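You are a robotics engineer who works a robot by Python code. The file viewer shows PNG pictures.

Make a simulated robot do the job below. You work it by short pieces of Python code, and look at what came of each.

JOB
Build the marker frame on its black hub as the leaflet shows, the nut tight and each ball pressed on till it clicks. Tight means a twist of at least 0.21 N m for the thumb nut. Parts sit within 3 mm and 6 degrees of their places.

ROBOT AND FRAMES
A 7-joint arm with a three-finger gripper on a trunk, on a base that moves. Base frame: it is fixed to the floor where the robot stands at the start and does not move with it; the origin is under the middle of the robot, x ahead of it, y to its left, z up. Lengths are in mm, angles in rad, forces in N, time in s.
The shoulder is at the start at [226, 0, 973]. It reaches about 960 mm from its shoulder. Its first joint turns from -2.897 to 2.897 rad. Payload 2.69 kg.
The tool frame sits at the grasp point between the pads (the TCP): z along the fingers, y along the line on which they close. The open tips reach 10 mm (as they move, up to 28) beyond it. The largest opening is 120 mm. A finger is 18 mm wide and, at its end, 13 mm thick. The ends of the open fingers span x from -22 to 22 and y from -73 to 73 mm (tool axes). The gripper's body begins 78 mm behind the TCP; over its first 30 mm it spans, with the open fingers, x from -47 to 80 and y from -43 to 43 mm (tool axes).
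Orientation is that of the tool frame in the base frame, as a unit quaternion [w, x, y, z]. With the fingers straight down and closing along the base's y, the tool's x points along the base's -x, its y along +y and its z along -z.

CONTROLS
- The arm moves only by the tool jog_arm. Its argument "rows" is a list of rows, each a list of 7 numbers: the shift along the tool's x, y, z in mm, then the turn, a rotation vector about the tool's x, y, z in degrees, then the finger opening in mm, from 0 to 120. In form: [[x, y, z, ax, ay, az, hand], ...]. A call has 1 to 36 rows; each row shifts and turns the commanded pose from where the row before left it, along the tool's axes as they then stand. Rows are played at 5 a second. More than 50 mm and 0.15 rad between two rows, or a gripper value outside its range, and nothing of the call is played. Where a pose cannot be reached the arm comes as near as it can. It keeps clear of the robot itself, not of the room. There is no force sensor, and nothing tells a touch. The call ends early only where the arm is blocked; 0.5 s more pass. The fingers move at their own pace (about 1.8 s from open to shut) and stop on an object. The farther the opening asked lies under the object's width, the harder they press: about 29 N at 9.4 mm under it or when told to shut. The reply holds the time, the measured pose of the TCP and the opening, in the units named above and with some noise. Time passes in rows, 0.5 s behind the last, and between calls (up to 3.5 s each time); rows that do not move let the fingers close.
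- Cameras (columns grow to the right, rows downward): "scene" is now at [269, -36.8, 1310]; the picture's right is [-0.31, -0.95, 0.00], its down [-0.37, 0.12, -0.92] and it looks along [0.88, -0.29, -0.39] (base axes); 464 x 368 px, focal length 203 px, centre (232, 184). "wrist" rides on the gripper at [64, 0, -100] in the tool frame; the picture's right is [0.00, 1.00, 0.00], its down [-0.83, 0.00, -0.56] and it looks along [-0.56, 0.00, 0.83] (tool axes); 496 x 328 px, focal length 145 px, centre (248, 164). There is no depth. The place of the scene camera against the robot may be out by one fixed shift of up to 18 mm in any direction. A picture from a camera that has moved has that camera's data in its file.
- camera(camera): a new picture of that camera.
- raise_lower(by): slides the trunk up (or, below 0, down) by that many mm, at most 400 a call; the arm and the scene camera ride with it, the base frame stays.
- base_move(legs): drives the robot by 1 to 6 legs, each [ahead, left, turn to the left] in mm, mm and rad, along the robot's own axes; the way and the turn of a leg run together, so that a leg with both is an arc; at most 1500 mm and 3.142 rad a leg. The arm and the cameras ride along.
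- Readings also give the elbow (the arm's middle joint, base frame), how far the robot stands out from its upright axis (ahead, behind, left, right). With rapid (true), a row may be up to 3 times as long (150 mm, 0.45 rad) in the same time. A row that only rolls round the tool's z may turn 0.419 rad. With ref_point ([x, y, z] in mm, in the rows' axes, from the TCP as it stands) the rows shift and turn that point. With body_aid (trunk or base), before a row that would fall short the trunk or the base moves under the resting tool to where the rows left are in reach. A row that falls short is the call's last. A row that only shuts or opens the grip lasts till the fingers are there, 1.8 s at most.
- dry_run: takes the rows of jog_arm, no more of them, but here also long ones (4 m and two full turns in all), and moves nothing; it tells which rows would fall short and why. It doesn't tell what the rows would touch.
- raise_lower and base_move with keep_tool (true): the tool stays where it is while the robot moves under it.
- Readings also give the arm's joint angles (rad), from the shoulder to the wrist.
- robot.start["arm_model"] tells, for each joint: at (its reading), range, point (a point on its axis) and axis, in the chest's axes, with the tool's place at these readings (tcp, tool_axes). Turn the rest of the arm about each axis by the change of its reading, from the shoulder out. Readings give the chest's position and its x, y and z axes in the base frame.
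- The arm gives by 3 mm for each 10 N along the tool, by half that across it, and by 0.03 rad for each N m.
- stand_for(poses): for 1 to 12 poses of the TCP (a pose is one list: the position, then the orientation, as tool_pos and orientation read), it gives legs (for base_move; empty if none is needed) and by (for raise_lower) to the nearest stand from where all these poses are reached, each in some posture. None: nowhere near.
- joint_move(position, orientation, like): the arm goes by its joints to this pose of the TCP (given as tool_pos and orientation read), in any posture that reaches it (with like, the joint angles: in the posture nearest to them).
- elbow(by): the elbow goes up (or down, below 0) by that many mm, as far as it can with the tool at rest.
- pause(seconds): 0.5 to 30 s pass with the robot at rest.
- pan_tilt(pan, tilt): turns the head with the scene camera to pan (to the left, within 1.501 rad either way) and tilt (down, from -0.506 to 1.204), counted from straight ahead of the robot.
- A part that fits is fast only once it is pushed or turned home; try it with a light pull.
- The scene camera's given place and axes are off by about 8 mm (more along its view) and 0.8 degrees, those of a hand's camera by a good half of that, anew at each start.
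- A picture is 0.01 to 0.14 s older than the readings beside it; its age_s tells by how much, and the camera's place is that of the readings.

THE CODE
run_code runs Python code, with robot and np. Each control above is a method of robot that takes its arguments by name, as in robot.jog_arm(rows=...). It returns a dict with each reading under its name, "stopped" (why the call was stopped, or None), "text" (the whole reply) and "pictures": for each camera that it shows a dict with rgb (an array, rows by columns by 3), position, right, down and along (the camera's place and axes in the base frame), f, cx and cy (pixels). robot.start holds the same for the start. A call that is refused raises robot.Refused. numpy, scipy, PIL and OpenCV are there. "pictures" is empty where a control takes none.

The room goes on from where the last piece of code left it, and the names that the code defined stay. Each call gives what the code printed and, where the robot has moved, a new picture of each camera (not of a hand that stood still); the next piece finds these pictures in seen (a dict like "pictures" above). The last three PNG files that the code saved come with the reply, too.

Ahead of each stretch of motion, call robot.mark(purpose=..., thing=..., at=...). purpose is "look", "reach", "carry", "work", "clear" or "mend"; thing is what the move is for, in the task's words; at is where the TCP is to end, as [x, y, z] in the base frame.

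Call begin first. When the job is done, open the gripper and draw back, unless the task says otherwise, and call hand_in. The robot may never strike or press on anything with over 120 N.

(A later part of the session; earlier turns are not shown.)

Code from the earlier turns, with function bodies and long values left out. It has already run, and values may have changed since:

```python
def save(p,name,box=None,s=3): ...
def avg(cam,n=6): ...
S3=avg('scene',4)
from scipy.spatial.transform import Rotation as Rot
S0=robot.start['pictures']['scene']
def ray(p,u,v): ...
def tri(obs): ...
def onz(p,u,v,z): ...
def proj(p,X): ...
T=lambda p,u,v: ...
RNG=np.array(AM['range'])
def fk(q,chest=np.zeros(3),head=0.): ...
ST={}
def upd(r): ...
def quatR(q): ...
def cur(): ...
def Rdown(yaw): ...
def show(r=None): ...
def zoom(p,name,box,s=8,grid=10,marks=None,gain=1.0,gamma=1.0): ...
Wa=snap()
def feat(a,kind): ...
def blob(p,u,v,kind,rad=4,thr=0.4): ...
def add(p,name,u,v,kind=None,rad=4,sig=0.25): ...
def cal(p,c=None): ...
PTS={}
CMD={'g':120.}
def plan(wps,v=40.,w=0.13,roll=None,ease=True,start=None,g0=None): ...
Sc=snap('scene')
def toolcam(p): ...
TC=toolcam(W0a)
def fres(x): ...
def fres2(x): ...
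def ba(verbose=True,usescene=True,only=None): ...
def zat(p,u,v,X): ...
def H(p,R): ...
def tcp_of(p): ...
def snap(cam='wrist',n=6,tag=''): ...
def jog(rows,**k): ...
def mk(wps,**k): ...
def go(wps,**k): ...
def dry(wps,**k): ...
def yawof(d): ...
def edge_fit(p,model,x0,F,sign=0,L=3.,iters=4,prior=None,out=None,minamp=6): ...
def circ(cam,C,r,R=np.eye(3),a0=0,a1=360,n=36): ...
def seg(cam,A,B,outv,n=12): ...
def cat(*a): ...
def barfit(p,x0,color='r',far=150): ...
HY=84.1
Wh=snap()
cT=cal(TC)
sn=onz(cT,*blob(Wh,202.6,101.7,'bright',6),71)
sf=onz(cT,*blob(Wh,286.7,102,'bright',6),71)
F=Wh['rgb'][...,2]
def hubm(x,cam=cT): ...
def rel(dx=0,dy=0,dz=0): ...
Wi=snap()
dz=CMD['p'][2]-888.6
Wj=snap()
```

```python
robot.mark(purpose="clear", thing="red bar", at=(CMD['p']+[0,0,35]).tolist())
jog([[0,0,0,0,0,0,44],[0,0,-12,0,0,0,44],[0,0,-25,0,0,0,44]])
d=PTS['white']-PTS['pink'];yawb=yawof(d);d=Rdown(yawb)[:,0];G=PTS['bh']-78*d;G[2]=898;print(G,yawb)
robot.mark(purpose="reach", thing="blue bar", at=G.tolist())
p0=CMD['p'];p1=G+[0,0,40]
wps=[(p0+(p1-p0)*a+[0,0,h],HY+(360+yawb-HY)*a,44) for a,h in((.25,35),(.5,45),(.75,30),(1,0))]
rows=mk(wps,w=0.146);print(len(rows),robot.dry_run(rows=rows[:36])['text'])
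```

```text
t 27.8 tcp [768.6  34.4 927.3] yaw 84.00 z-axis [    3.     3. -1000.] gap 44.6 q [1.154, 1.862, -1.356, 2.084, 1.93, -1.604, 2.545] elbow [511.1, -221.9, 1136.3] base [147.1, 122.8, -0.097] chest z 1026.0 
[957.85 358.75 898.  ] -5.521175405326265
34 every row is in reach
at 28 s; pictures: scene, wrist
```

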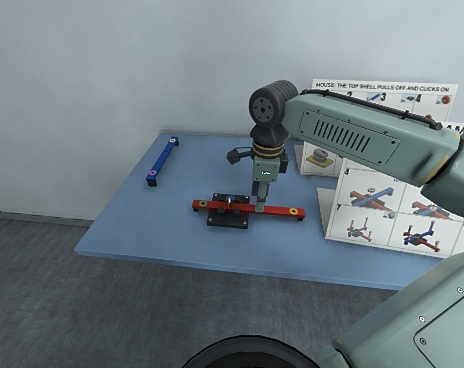

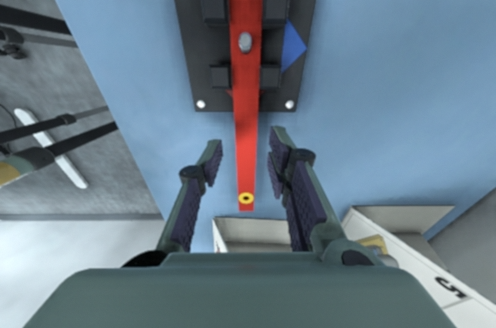

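```python
Wk=snap()
jog(rows)
Wl=snap();zoom(Wl,'a.png',(160,0,340,260),4,marks=[proj(cal(Wl),PTS[n]) for n in ('bh','pink')])
```

```text
pic 18 tcp [767.71  33.76 926.54] err vs cmd [-0.48  0.16  0.94] rot err mrad [ 3.52 -3.77 -4.33]
t 34.9 tcp [957.6 358.2 937.8] yaw -5.73 z-axis [   -4.     0. -1000.] gap 44.6 q [0.007, 1.749, -1.433, 1.038, 1.66, -1.78, -2.089] elbow [726.4, 91.0, 1097.9] base [147.1, 122.8, -0.097] chest z 1029.1 
pic 19 tcp [955.08 361.42 938.14] err vs cmd [-2.8   2.69  0.13] rot err mrad [-0.6   3.66 -1.8 ]
at 35 s; pictures: scene, wrist, a.png
```

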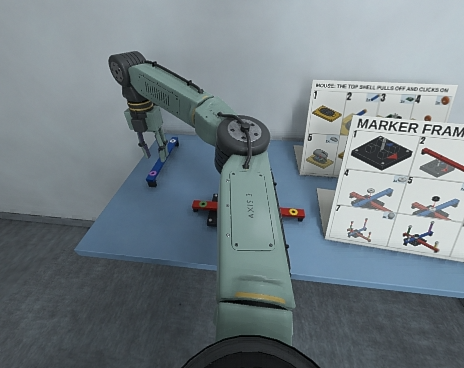

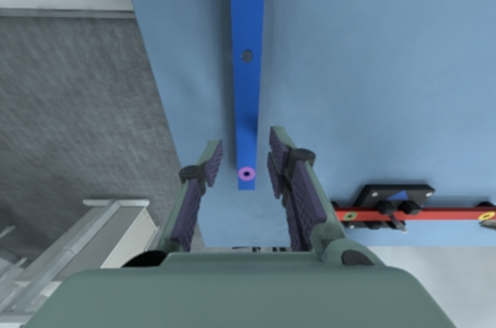

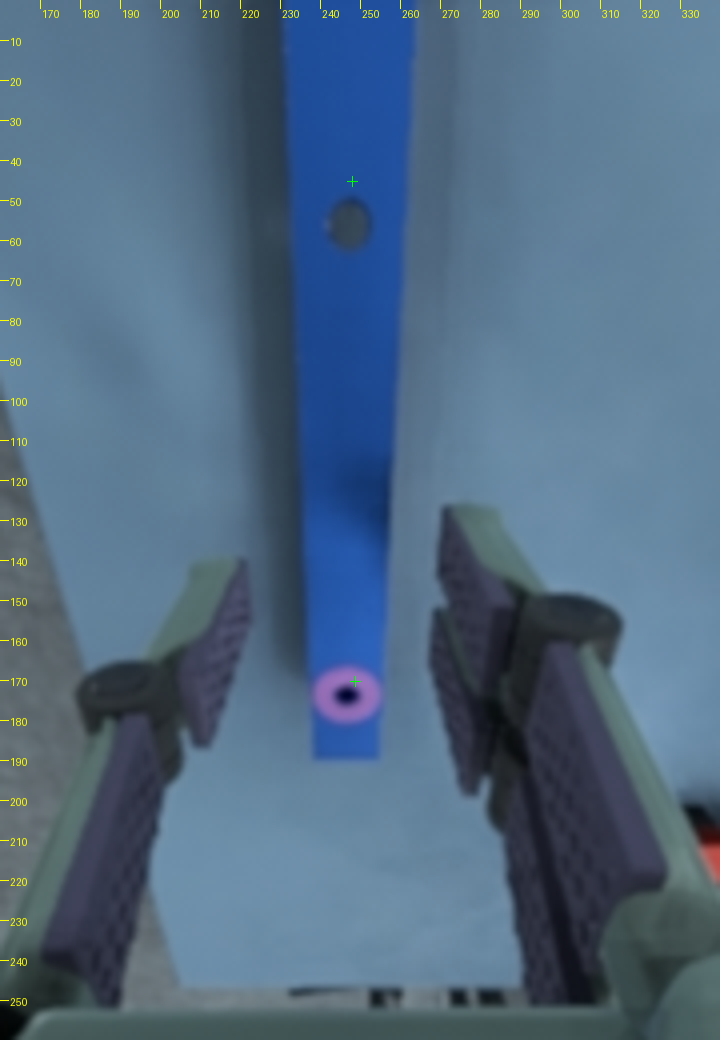

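```python
def ccam(p):
    P,R=p['cmd'];q=dict(cT);q['position']=P+R@cT['position']
    for k in('right','down','along'):q[k]=R@cT[k]
    return q
c=ccam(Wl);zb=884.2
h=onz(c,247.2,56,zb);y=onz(c,246.7,173.5,zb);yawb=yawof(h-y);d=Rdown(yawb)[:,0]
print(h,y,yawb,np.linalg.norm(h-y),'width',np.linalg.norm(onz(c,232.4,56,zb)-onz(c,261.3,56,zb)))
G=h-70*d;G[2]=898.5
robot.mark(purpose="reach", thing="blue bar", at=G.tolist())
jog(mk([(G+[0,0,15],yawb,44),(G,yawb,44)],v=16))
Wm=snap()
a=Wm['rgb'][100,246];print(a)
if a[2]>2.2*a[0]:
    jog([[0,0,0,0,0,0,0]])
    Wn=snap();zoom(Wn,'a.png',(160,0,340,260),4)
```

```text
[1031.18  350.19  884.2 ] [907.02 362.43 884.2 ] -5.631613041284431 124.7641836411398 width 24.503543874641625
t 36.2 tcp [961.6 357.8 899.8] yaw -5.73 z-axis [   -2.     2. -1000.] gap 44.6 q [0.021, 1.688, -1.449, 1.07, 1.618, -1.737, -2.08] elbow [731.1, 86.8, 1073.4] base [147.1, 122.8, -0.097] chest z 1029.1 
pic 20 tcp [957.74 360.87 899.57] err vs cmd [-3.77  3.82  1.07] rot err mrad [-2.45  4.39 -5.19]
[ 28.33  71.33 143.17]
t 37.1 tcp [961.8 357.4 900. ] yaw -5.73 z-axis [   -2.     2. -1000.] gap 24.1 q [0.021, 1.688, -1.447, 1.07, 1.618, -1.737, -2.08] elbow [731.1, 86.8, 1073.4] base [147.1, 122.8, -0.097] chest z 1029.1 
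pic 21 tcp [957.96 360.5  899.76] err vs cmd [-3.55  3.44  1.26] rot err mrad [-2.35  4.21 -5.39]
at 37 s; pictures: scene, wrist, a.png
```

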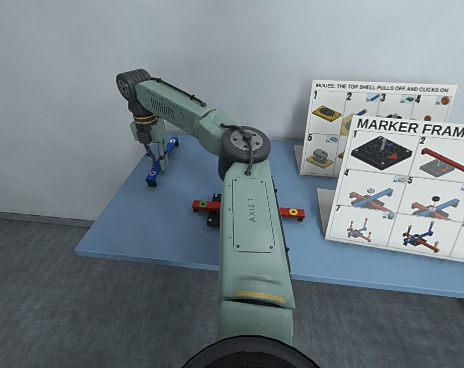

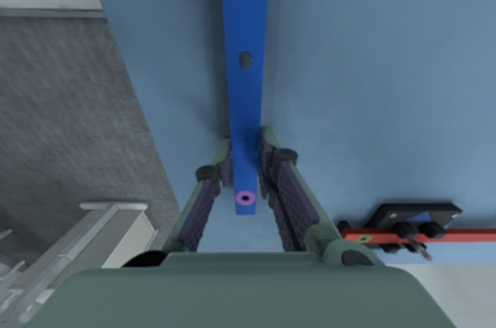

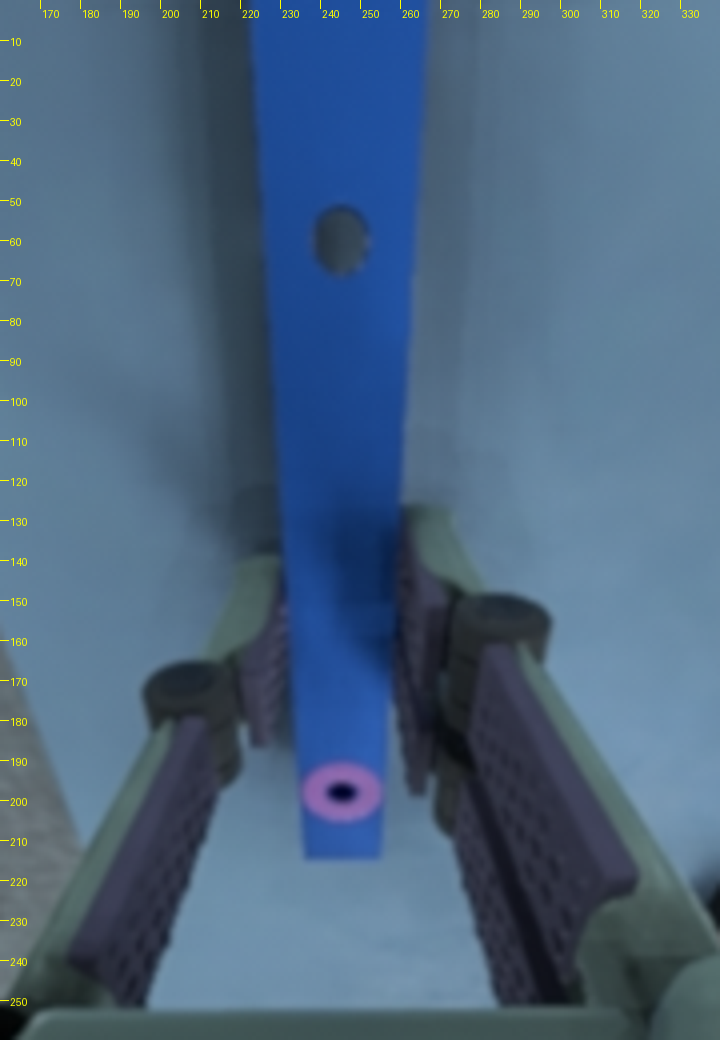

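```python
hb=onz(cT,245.3,60,15.2);print(hb)
STUD=np.array([776.0,113.8,905.]);YB=HY+90;R=Rdown(YB)
P=STUD-R@np.array([hb[0],hb[1],0]);P[2]=936
robot.mark(purpose="carry", thing="blue bar", at=[P[0],P[1],899])
p0=CMD['p']
wps=[(p0+[-3,-5,35],yawb-3,0),(p0*.62+P*.38+[0,0,65],yawb-65,0),(p0*.25+P*.75+[0,0,55],yawb-135,0),(P+[0,0,22],YB,0),(P,YB,0)]
rows=mk(wps,w=0.14,v=25);print(len(rows),robot.dry_run(rows=rows)['text'])
jog(rows)
Wo=snap();zoom(Wo,'a.png',(130,0,370,160),6,gamma=.7)
```

```text
[69.45  0.11 15.2 ]
26 every row is in reach
t 42.9 tcp [845.4 106.3 936.4] yaw 174.16 z-axis [   -2.     2. -1000.] gap 24.1 q [0.834, 1.874, -1.422, 1.822, 1.904, -1.632, 1.023] elbow [602.1, -159.3, 1136.1] base [147.1, 122.8, -0.097] chest z 1026.4 
pic 22 tcp [846.34 106.42 936.06] err vs cmd [ 1.26 -0.13  0.06] rot err mrad [ 4.1   1.77 -0.23]
at 43 s; pictures: scene, wrist, a.png
```

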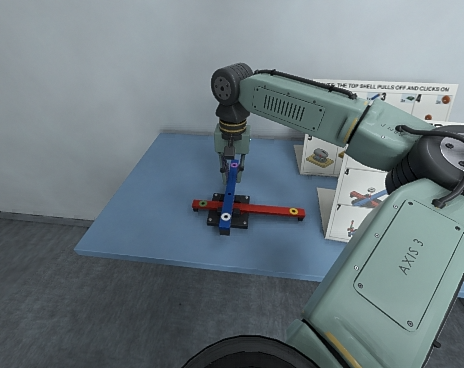

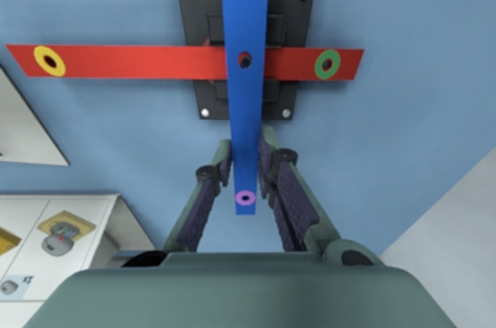

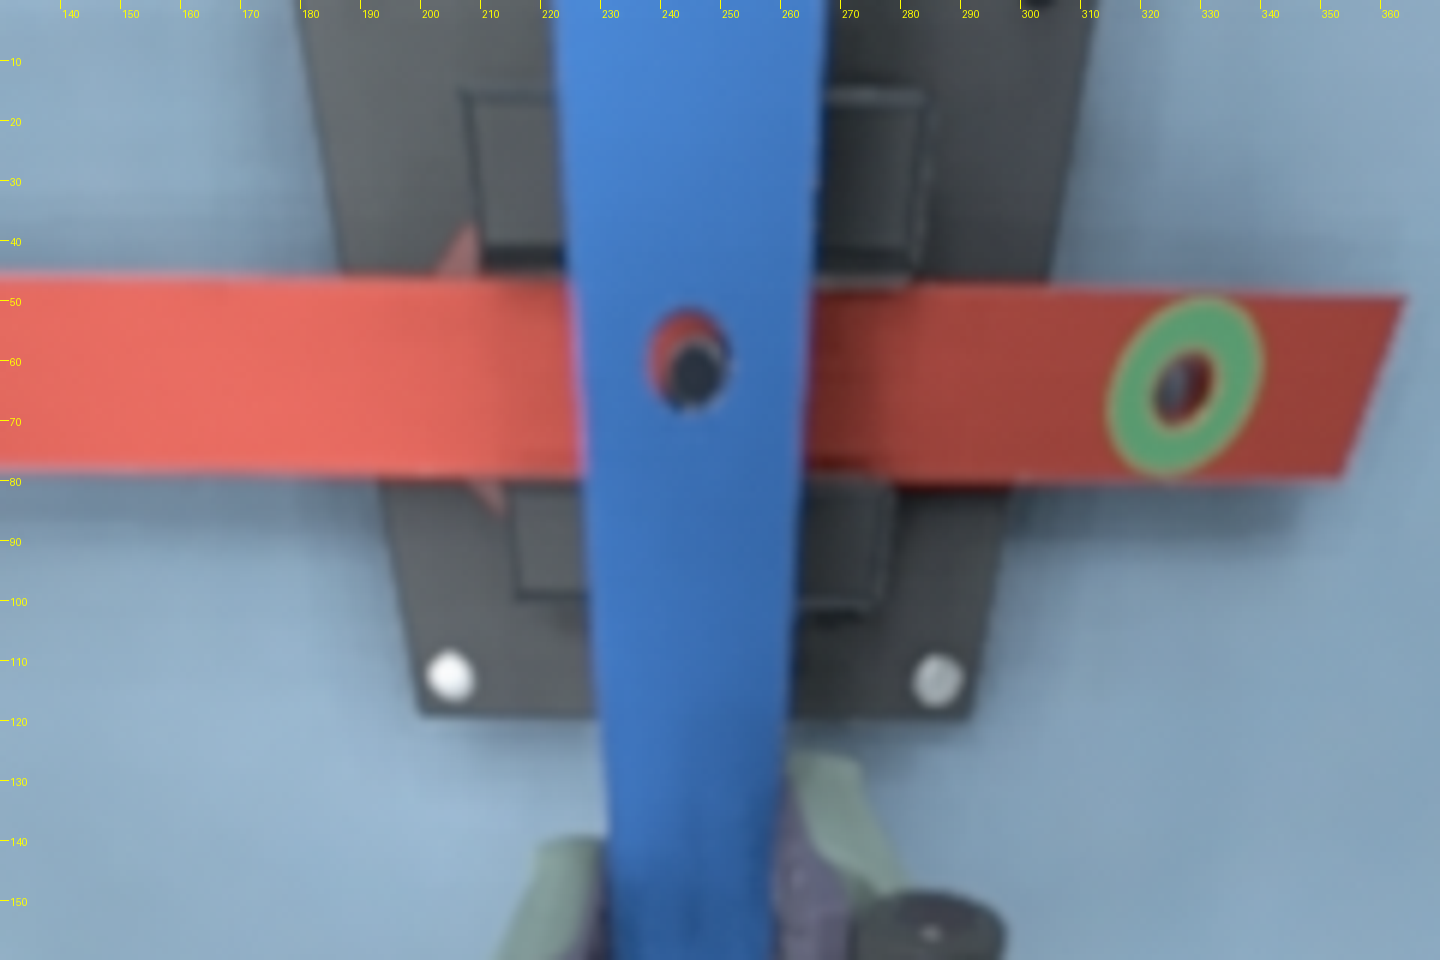

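```python
print('hole',onz(cT,244.8,60,15.2),'stud',onz(cT,245.8,62.6,31))
def hubm2(x,cam=cT):
    R=Rot.from_euler('z',x[3],degrees=True).as_matrix();C=x[:3];ex,ey=R[:,0],R[:,1];h=x[4]
    return cat(*[seg(cam,C+s*ey*h+ex*a,C+s*ey*h+ex*b,s*ey,10) for s in(1,-1) for a,b in((-50,-18),(18,38))],seg(cam,C-ex*h+ey*22,C-ex*h+ey*50,-ex),seg(cam,C-ex*h-ey*22,C-ex*h-ey*50,-ex))
print('hub',edge_fit(Wo,hubm2,[69,0,71,0,54.1],Wo['rgb'][...,2],1,prior=lambda x:[(x[4]-54.1)/.02]))
zoom(Wo,'a.png',(230,45,260,75),30,grid=5,gamma=.6,marks=list(circ(cT,np.array([69.45,0,31]),3.9)[0])+list(circ(cT,np.array([69.45,0,15.2]),4.45)[0]))
c=ccam(Wo)
for n,u,v,k,rad in[('yellow',49.5,61,'yellow',22),('green',327,64.5,'green',20)]:
    uv=blob(Wo,u,v,k,rad);print(n,uv,onz(c,*uv,875))
```

```text
hole [69.45 -0.21 15.2 ] stud [68.54  0.35 31.  ]
hub (array([68.69,  0.45, 70.63,  0.1 , 54.1 ]), 0.13911921343695174, 64)
yellow (np.float64(49.812046358598366), np.float64(60.981858118262146)) [758.12 -60.3  875.  ]
green (np.float64(327.5241834615684), np.float64(64.22863375311444)) [784.46 188.11 875.  ]
at 43 s; pictures: a.png
```

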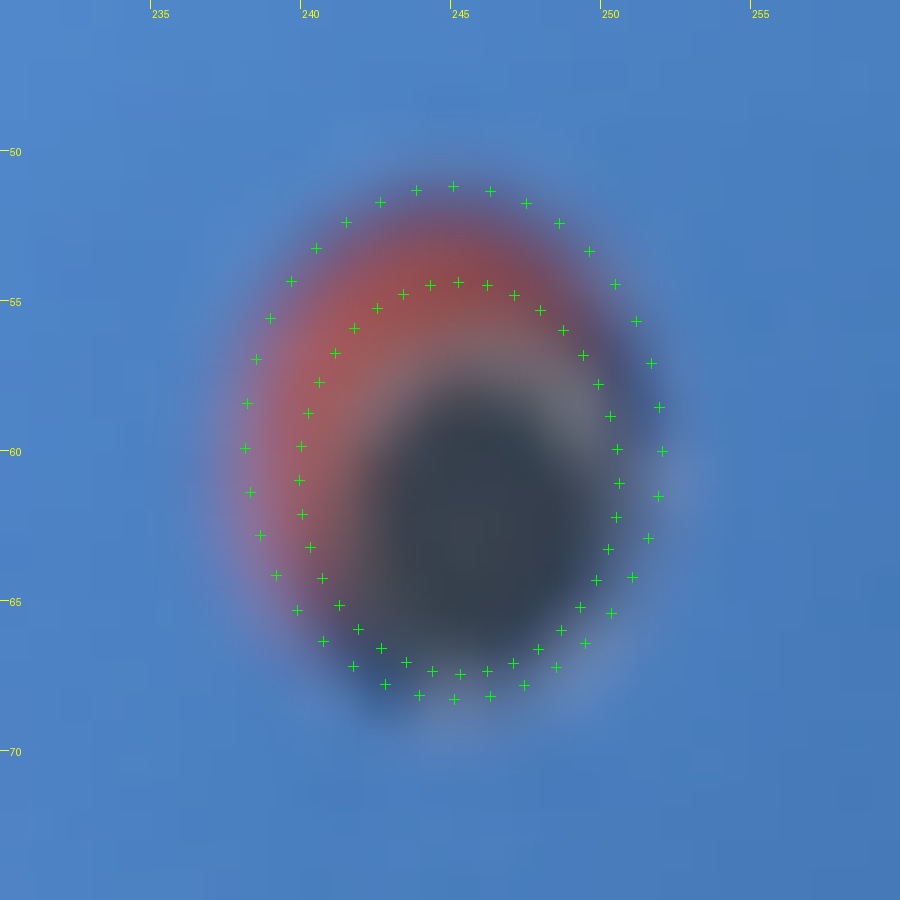

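```python
jog([[-0.9,0.6,2,0,0,0,0],[0,0,2,0,0,0,0],[0,0,3,0,0,0,0],[0,0,4,0,0,0,0],[0,0,5,0,0,0,0]])
Wp=snap();zoom(Wp,'a.png',(170,0,330,240),5,gamma=.7);print(blob(Wp,245.3,197.8,'pink',12),blob(Wo,245.3,197.8,'pink',12))
```

```text
t 44.2 tcp [846.8 106.3 921.2] yaw 174.27 z-axis [   -2.     2. -1000.] gap 24.1 q [0.836, 1.852, -1.443, 1.84, 1.878, -1.614, 1.03] elbow [601.5, -162.0, 1130.6] base [147.1, 122.8, -0.097] chest z 1026.4 
pic 23 tcp [845.79 106.58 920.13] err vs cmd [-0.25 -0.47  0.13] rot err mrad [2.52 2.32 0.09]
(np.float64(245.48262196133058), np.float64(197.86845421682753)) (np.float64(245.47904174680394), np.float64(197.87309084738092))
at 44 s; pictures: scene, wrist, a.png
```

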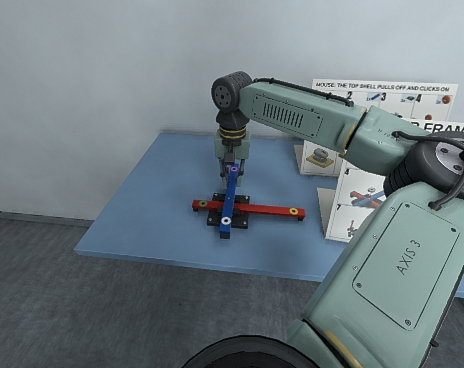

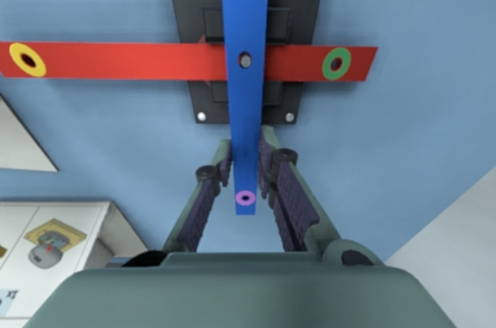

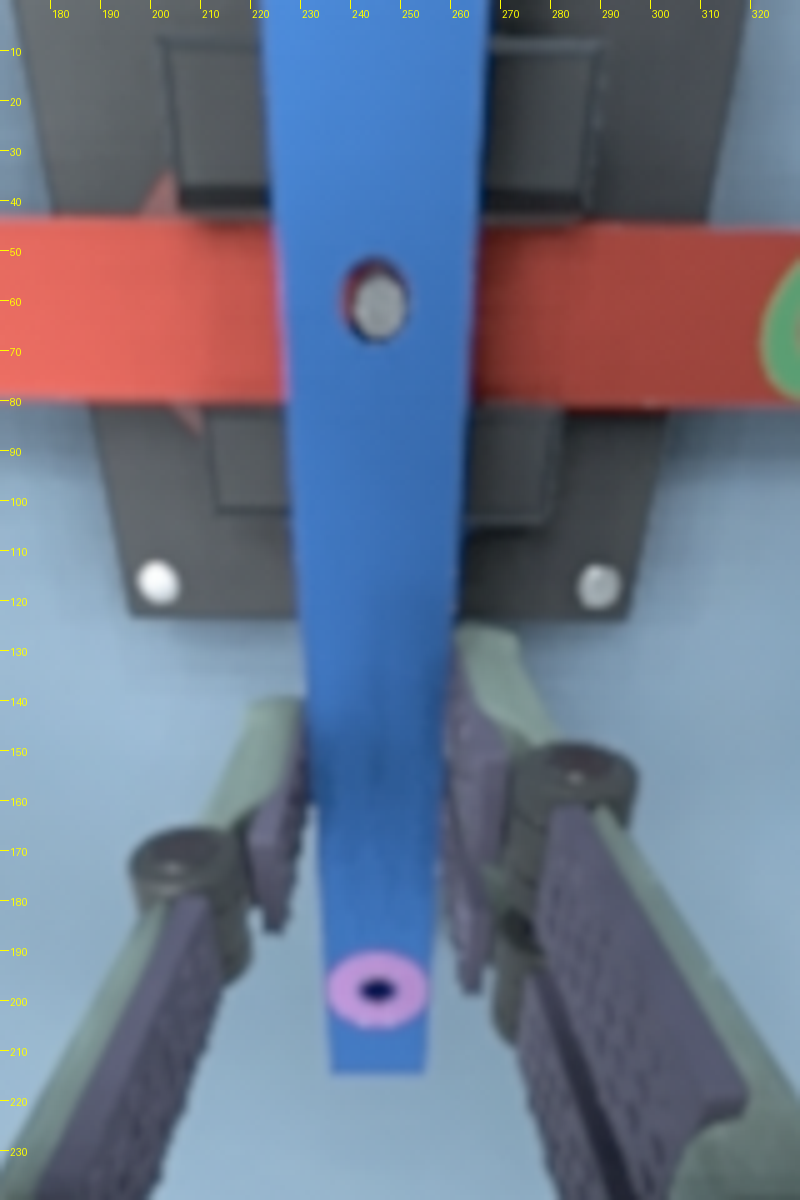

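```python
jog([[-0.2,0.4,5,0,0,0,0],[0,0,6,0,0,0,0],[0,0,5,0,0,0,0],[0,0,3.3,0,0,0,0],[0,0,2,0,0,0,0]])
Wq=snap();zoom(Wq,'a.png',(130,0,370,240),4,gamma=.7);print(blob(Wq,245.3,197.8,'pink',12))
print('hub',edge_fit(Wq,hubm2,[69.4,0,34,0,54.1],Wq['rgb'][...,2],1,prior=lambda x:[(x[4]-54.1)/.02]),CMD['p'])
```

```text
t 45.5 tcp [846.6 106.9 900.5] yaw 174.27 z-axis [   -2.     2. -1000.] gap 24.1 q [0.831, 1.822, -1.473, 1.854, 1.84, -1.592, 1.038] elbow [606.4, -162.8, 1119.4] base [147.1, 122.8, -0.097] chest z 1026.4 
pic 24 tcp [847.76 108.22 898.47] err vs cmd [ 1.47  0.79 -0.23] rot err mrad [1.42 1.81 2.35]
(np.float64(245.47758451543262), np.float64(197.88390805123407))
hub (array([69.92, -0.4 , 34.5 ,  0.11, 54.1 ]), 0.3527006900990997, 53) [846.28 107.43 898.7 ]
at 46 s; pictures: scene, wrist, a.png
```

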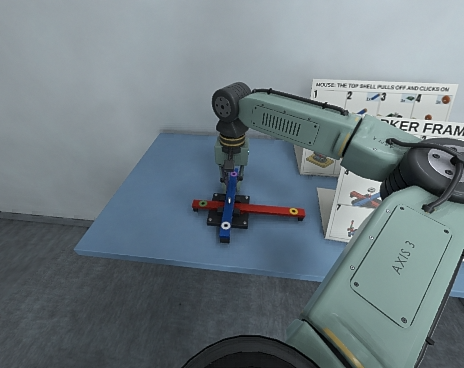

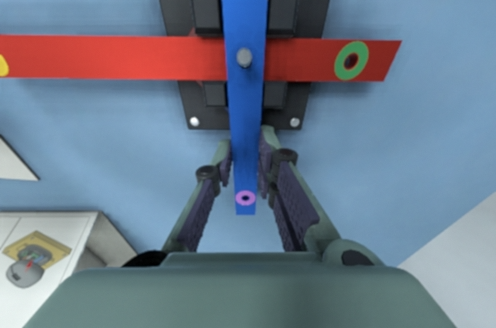

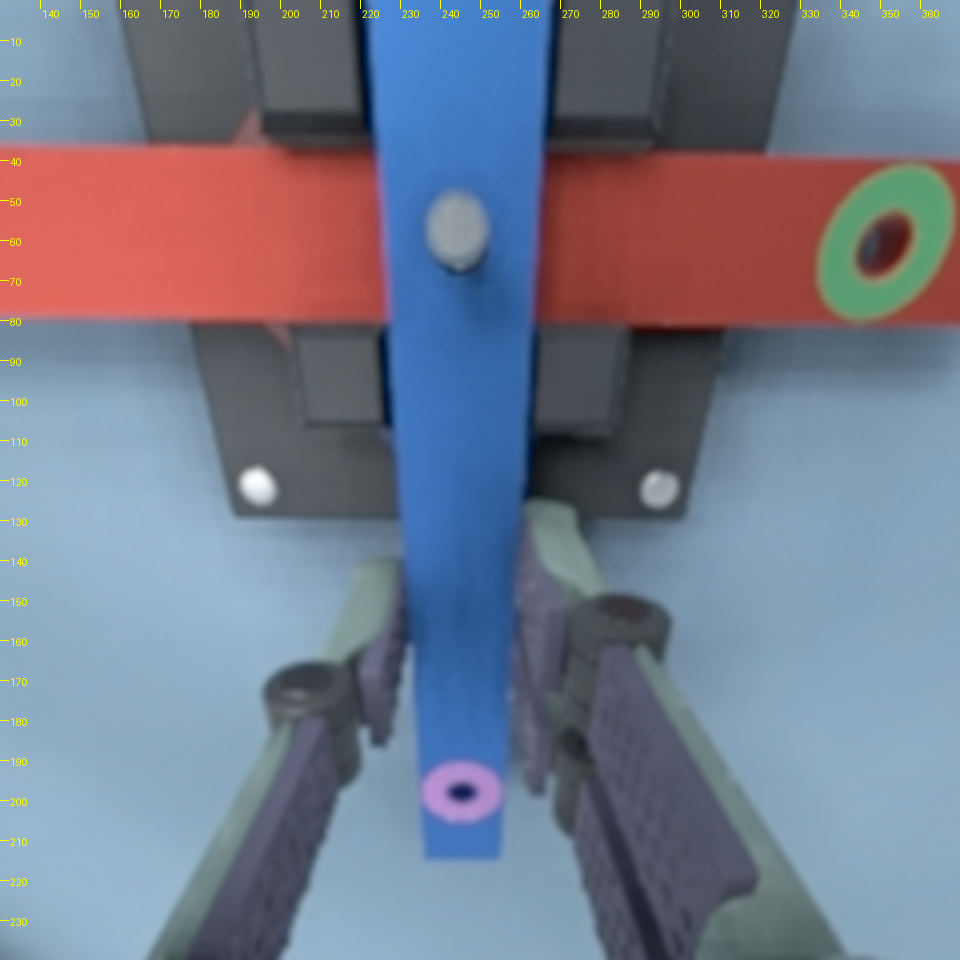

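```python
TH=-0.103;EU=np.array([np.cos(TH),np.sin(TH),0]);EW=np.array([-np.sin(TH),np.cos(TH),0])
uw=lambda X:np.array([X@EU,X@EW,X[2]])
xy=lambda u,w,z:u*EU+w*EW+np.array([0,0,z])
c0,c3,cs=cal(S0),cal(S3),cal(Sc)
Z=851.5
print('stud',uw(STUD),'base',uw(np.array([147.1,122.8,0])))
print('front edge',[uw(onz(c0,u/3,v/3,Z)) for u,v in [(0,1040),(600,922),(890,868),(1390,772)]])
print('back',[uw(onz(c0,u/3,v/3,Z)) for u,v in [(183,628),(590,595),(1160,543)]])
print('right end',[uw(onz(c3,u/3,v/3,Z)) for u,v in [(425,476),(665,510)]])
print('leaflet bottom',[uw(onz(c0,u/3,v/3,Z)) for u,v in [(875,797),(1068,778)]],uw(np.array([690.9,-130,855])))
print('leaflet TR',uw(tri([T(c0,1033,481),T(c3,211,455)])[0]))
print('board',[uw(onz(c3,u/3,v/3,Z+4)) for u,v in [(415,567),(320,540),(325,620)]])
print('ball',uw(tri([T(c0,1075,628),T(c3,364,578)])[0]),'post',uw(onz(c3,301/3,547/3,Z+5)))
print('mouse',uw(onz(c0,1110/3,690/3,Z+35)))
print('leaflet2',uw(onz(cs,303,175,Z)),uw(tri([(cs,312,80),(cal(Wa),60,296)])[0]),uw(tri([(cs,457,85),(c0,291,143)])[0]))
```

```text
stud [760.19 192.98 905.  ] base [133.69 137.27   0.  ]
front edge [array([605.63, 377.24, 851.5 ]), array([607.17,  -2.36, 851.5 ]), array([ 605.44, -242.18,  851.5 ]), array([ 604.6 , -791.52,  851.5 ])]
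back [array([1174.23,  549.59,  851.5 ]), array([1163.2,  -23. ,  851.5]), array([ 1167.2 , -1118.61,   851.5 ])]
right end [array([ 1169.25, -1117.72,   851.5 ]), array([  600.61, -1105.31,   851.5 ])]
leaflet bottom [array([ 680.03, -266.89,  851.5 ]), array([ 663.82, -466.41,  851.5 ])] [700.6  -58.27 855.  ]
leaflet TR [ 818.36 -486.79 1112.11]
board [array([ 873.39, -750.95,  855.5 ]), array([1093.79, -779.17,  855.5 ]), array([ 876.26, -589.38,  855.5 ])]
ball [ 894.58 -676.95  868.71] post [1097.76 -746.49  856.5 ]
mouse [ 740.07 -578.49  886.5 ]
leaflet2 [949.79 -38.15 851.5 ] [ 910.71   21.18 1164.09] [1109.1  -450.78 1109.59]
at 46 s; pictures: none, as the robot has not moved
```

```python
def ik_step(q,P,R,chest,head,it=8):
    q=q.copy()
    for i in range(it):
        p,Rc,pts,ax=fk(q,chest,head)
        e=np.r_[P-p,300*Rot.from_matrix(R@Rc.T).as_rotvec()]
        J=np.r_[np.cross(ax,p-pts).T,300*ax.T];w=np.ones(7)
        for k in range(3):
            Jw=J*w;dq=w*(Jw.T@np.linalg.solve(Jw@Jw.T+25*np.eye(6),e))
            bad=((q+dq<RNG[:,0])&(dq<0))|((q+dq>RNG[:,1])&(dq>0))
            if not (bad&(w>.5)).any():break
            w[bad]=1e-3
        q=np.clip(q+dq,RNG[:,0],RNG[:,1])
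    return q,np.linalg.norm(e)
def quad(a,b,c,d,n=25): 
    s,t=np.meshgrid(np.linspace(0,1,n),np.linspace(0,1,n));s=s.ravel()[:,None];t=t.ravel()[:,None]
    return (1-t)*((1-s)*xy(*a)+s*xy(*b))+t*((1-s)*xy(*d)+s*xy(*c))
OBST={'leaf':np.r_[quad((700,-58,852),(664,-470,852),(800,-490,1125),(820,-66,1125)),quad((887,-74,852),(870,-490,852),(800,-490,1125),(820,-66,1125))],
      'leaf2':quad((950,-38,852),(950,-450,852),(1090,-450,1130),(1090,-38,1130))}
def segd(X,a,b):
    t=np.clip((X-a)@(b-a)/((b-a)@(b-a)),0,1);return np.linalg.norm(X-a-t[:,None]*(b-a),axis=1).min()
def clear(q,chest,head):
    p,R,pts,ax=fk(q,chest,head)
    caps={'upper':(pts[1],pts[3],72),'elbow':(pts[3]-ax[3]*25,pts[3]+ax[3]*25,65),'fore':(pts[3],pts[5],58),'wrist':(pts[5],p-R[:,2]*100,55),'cam':(p+R@[0,0,-110],p+R@[70,0,-110],28),'fing':(p-R[:,2]*80,p+R[:,2]*10,48)}
    out=[]
    for n,(a,b,r) in caps.items():
        for o,X in OBST.items(): out.append((segd(X,a,b)-r,n,o))
        out.append((min(a@EW,b@EW)+1105-r,n,'wallR'));out.append((1165-max(a@EU,b@EU)-r,n,'wallB'))
    return min(out),pts[3]
def sim(rows,q=None,chest=None,head=None,start=None,verbose=True):
    q=np.array(ST['joint angles'] if q is None else q,float);chest=ST['chest position'] if chest is None else chest;head=ST['robot x, y, heading'][2] if head is None else head
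    P,R=start or (CMD['p'].copy(),CMD['R'].copy());worst=(1e9,);em=0
    for w in rows:
        P=P+R@np.array(w[:3]);R=R@Rot.from_rotvec(np.radians(w[3:6])).as_matrix()
        q,e=ik_step(q,P,R,chest,head);c,el=clear(q,chest,head);worst=min(worst,c);em=max(em,e)
    if verbose: print('sim: rows',len(rows),'clear %.0f %s %s'%worst,'ikerr %.1f'%em,'q',q,'elbow uw',uw(el))
    return q
wps=[(CMD['p']+[0,0,40],None,44),(xy(770,205,1000),YB,44),(xy(615,235,1050),YB,60)]
rows=mk(wps,v=45);qT=sim(rows);print(robot.dry_run(rows=rows)['text'])
ch0=np.array(ST['chest position']);print(min(clear(qT,ch0+xy(57*a,-787*a,0),-0.097)[0] for a in np.linspace(0,1,40)))
```

```text
sim: rows 9 clear 82 fore leaf ikerr 0.0 q [ 1.02  2.06 -0.92  2.24  2.35 -1.7   1.45] elbow uw [ 545.96 -113.   1214.55]
every row is in reach
(np.float64(33.42730453816496), 'fing', 'leaf')
at 46 s; pictures: scene, wrist
```

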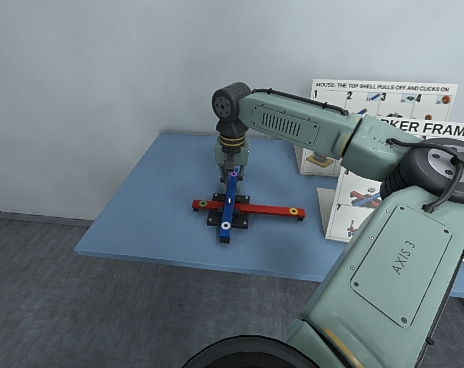

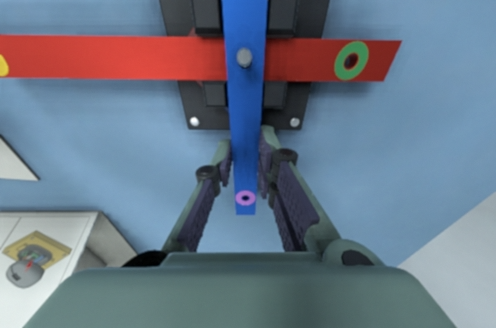

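```python
TRV=xy(600,235,1050)
robot.mark(purpose="clear", thing="blue bar", at=TRV.tolist())
wps=[(CMD['p']+[0,0,40],None,44),(xy(760,205,1005),YB,44),(TRV,YB,60)]
jog([[0,0,0,0,0,0,44]]+(lambda r:r)(plan(wps,v=42,start=(CMD['p'],CMD['R']),g0=44)))
Wr=snap();Sr=snap('scene');zoom(Sr,'a.png',(180,150,330,260),8)
```

```text
t 48.9 tcp [ 620.4  170.3 1050.4] yaw 174.27 z-axis [    4.     4. -1000.] gap 60.0 q [0.991, 2.011, -0.873, 2.274, 2.358, -1.737, 1.517] elbow [542.2, -174.2, 1201.0] base [147.1, 122.8, -0.097] chest z 1027.6 
pic 25 tcp [ 620.74  170.35 1050.47] err vs cmd [-0.24 -1.71  0.47] rot err mrad [ 5.5  -3.11  1.21]
at 49 s; pictures: scene, wrist, a.png
```

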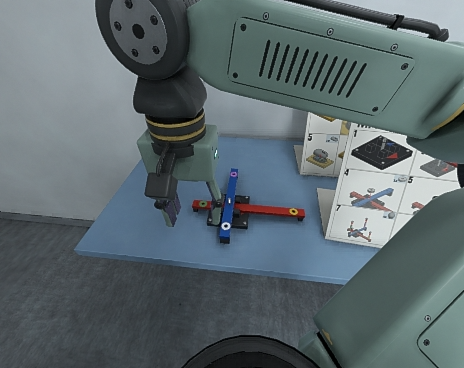

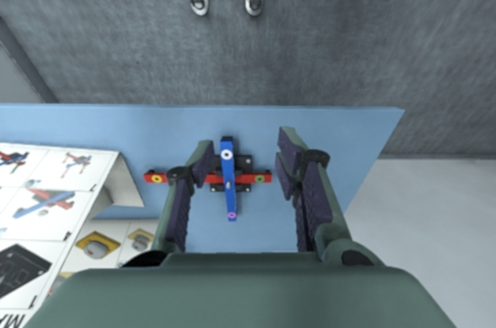

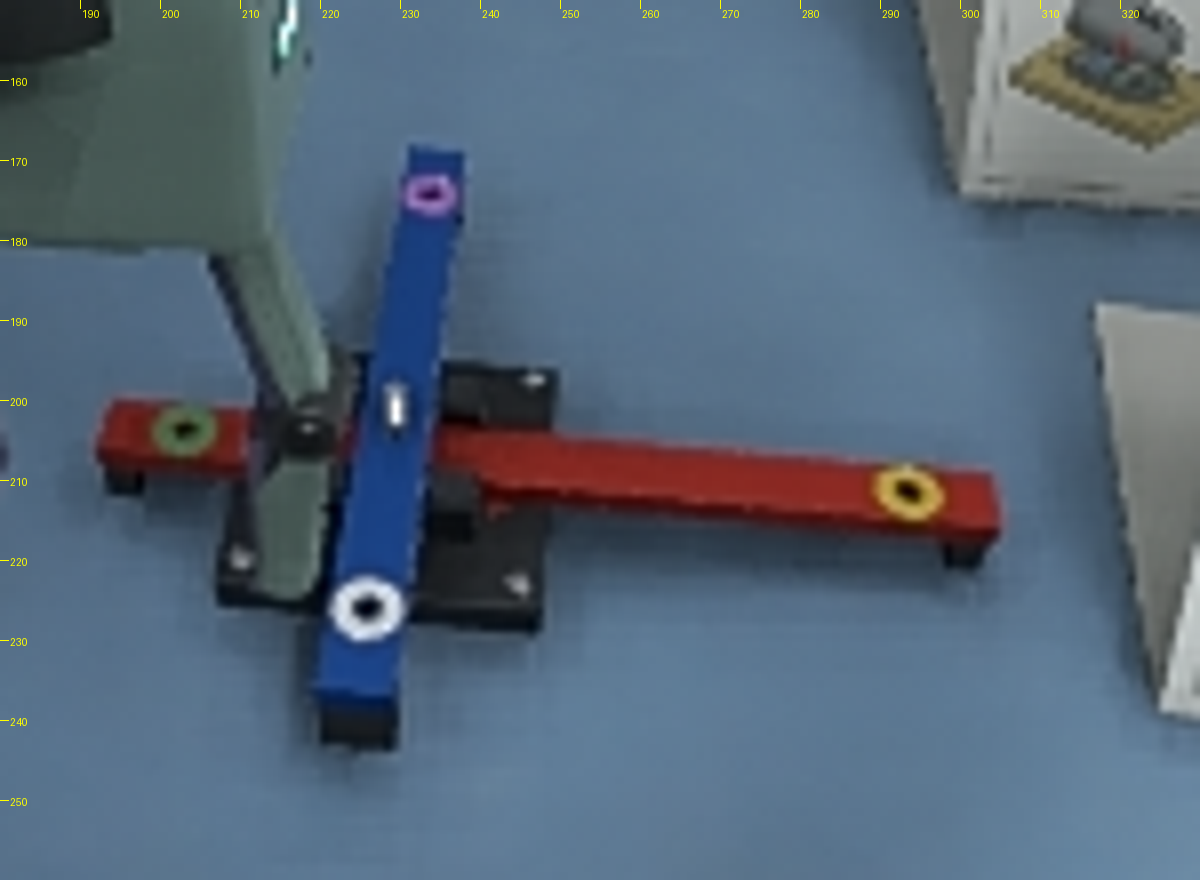

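```python
def BH(b): return H([b[0],b[1],0],Rot.from_euler('z',b[2]).as_matrix())
def drive(u,w,head=TH):
    b=np.array(ST['robot x, y, heading']);t=xy(u,w,0);dth=head-b[2]
    if abs(dth)<0.012: dth=0.
    dl=Rot.from_euler('z',-(b[2]+dth/2)).as_matrix()@(t-[b[0],b[1],0])
    r=upd(robot.base_move(legs=[[float(dl[0]),float(dl[1]),float(dth)]]));b2=ST['robot x, y, heading']
    M=BH(b2)@np.linalg.inv(BH(b))@H(CMD['p'],CMD['R']);CMD['p'],CMD['R']=M[:3,3].copy(),M[:3,:3].copy()
    show(r);print('base uw',uw(np.array([b2[0],b2[1],0])),'cmd',CMD['p'],'cmd yaw %.2f'%yawof(CMD['R'][:,0]))
    if r.get('stopped'):print(r['text'])
    return r
robot.mark(purpose="reach", thing="washer", at=xy(950,-620,900).tolist())
drive(190,-650)
Ws=snap();Ss=snap('scene');save(Ss,'a.png');save(Ws,'b.png')
```

```text
t 55.5 tcp [ 594.3 -616.5 1050.3] yaw 174.38 z-axis [    2.     2. -1000.] gap 60.0 q [0.99, 2.009, -0.874, 2.274, 2.358, -1.735, 1.515] elbow [515.5, -962.3, 1200.7] base [117.9, -673.0, -0.096] chest z 1027.4 
base uw [ 186.47 -657.31    0.  ] cmd [ 591.73 -623.27 1050.  ] cmd yaw 174.16
pic 27 tcp [ 595.97 -617.03 1050.05] err vs cmd [4.24 6.23 0.05] rot err mrad [ 5.2  -4.31  2.48]
at 55 s; pictures: scene, wrist, a.png, b.png
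```

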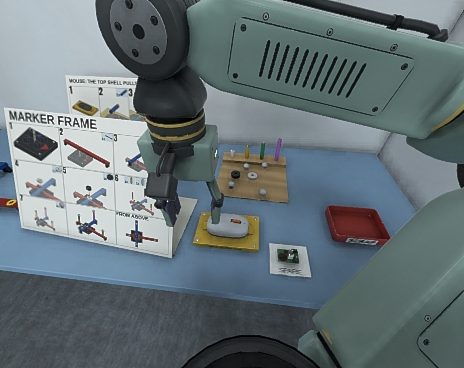

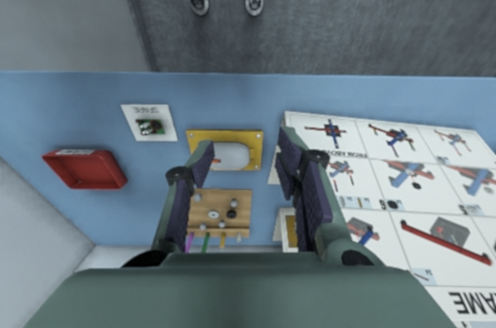

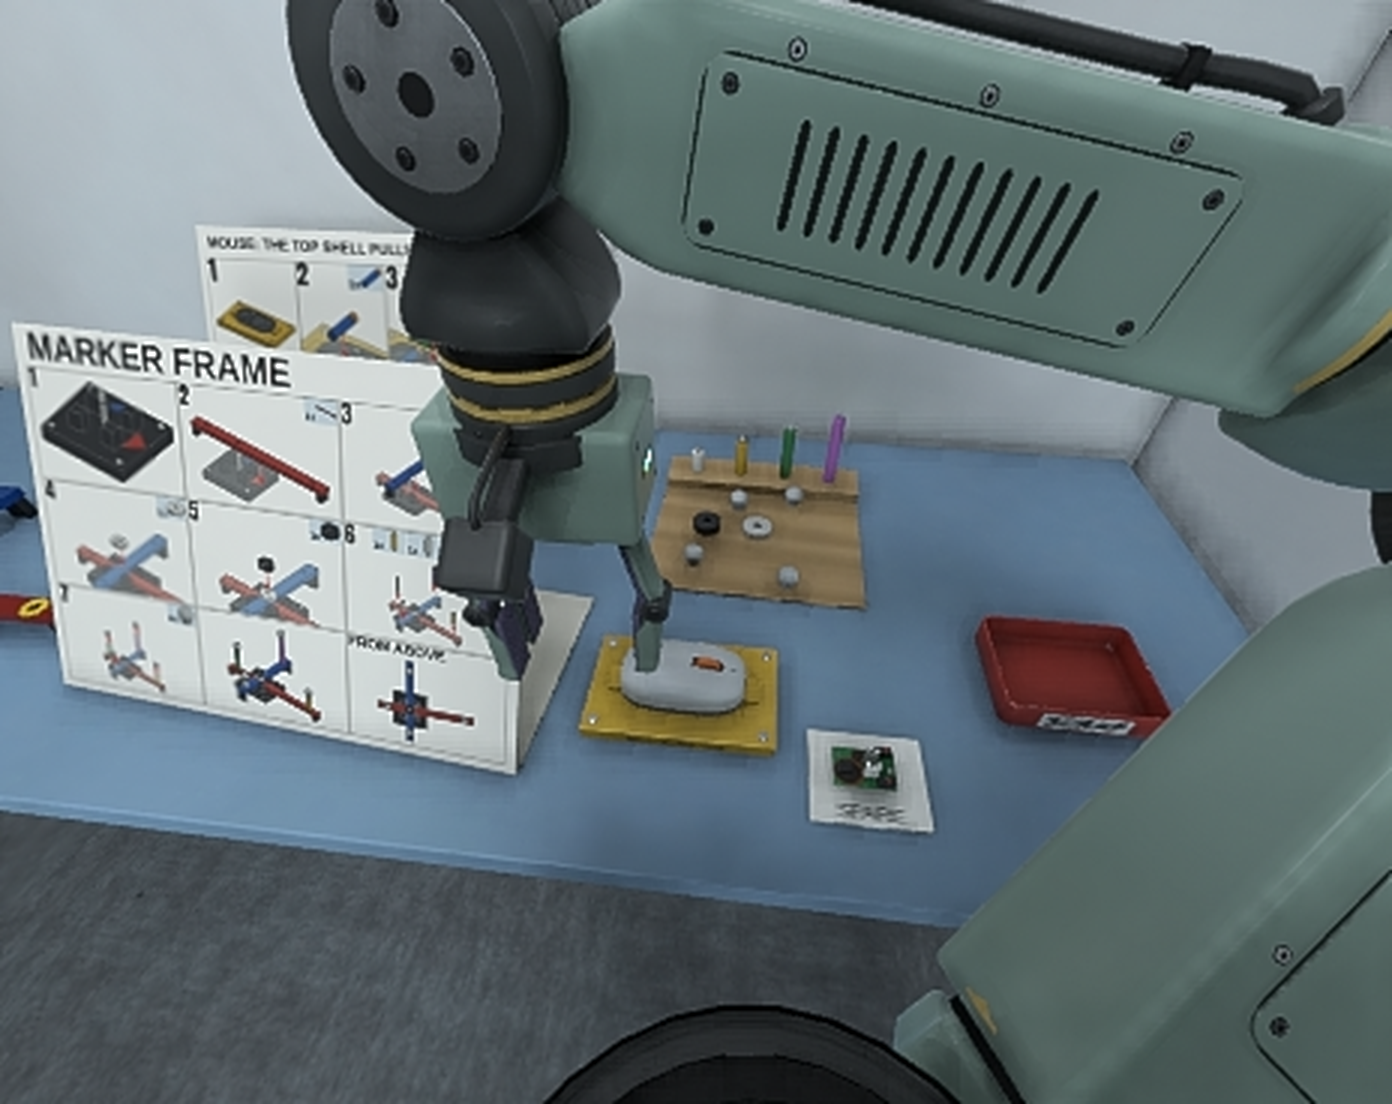

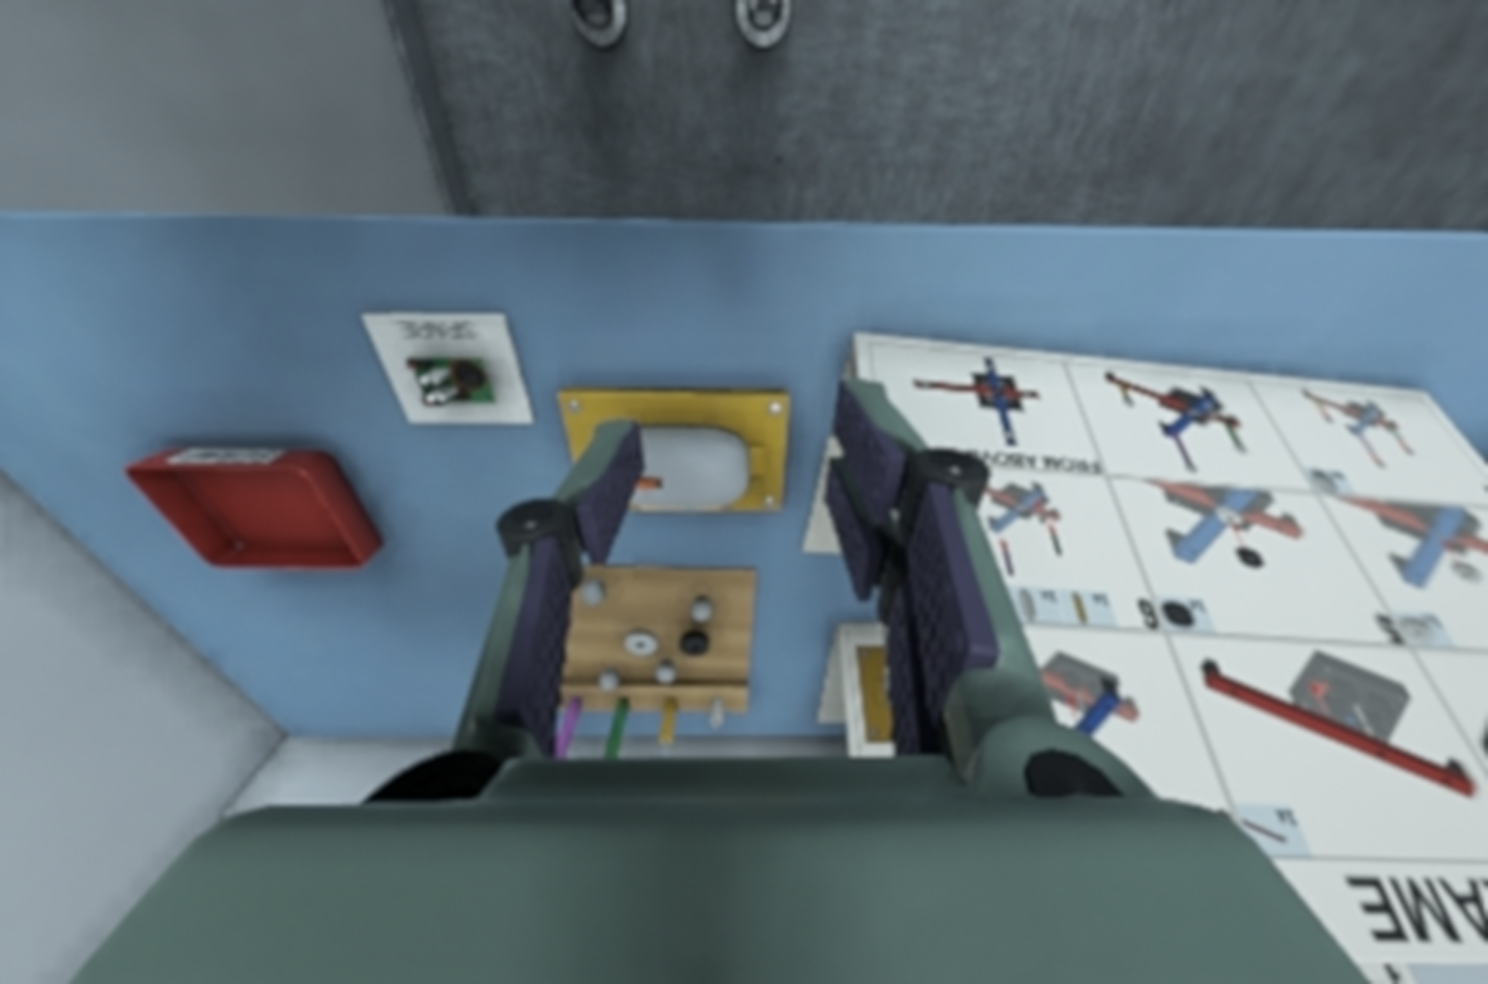

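```python
CMD['p']=np.array([595.0,-616.0,1050.0]);CMD['R']=Rdown(174.2);Ws['cmd']=(CMD['p'].copy(),CMD['R'].copy())
zoom(Ss,'a.png',(210,130,300,210),14);zoom(Ws,'b.png',(180,180,260,258),14)
```

```text
at 55 s; pictures: a.png, b.png
```

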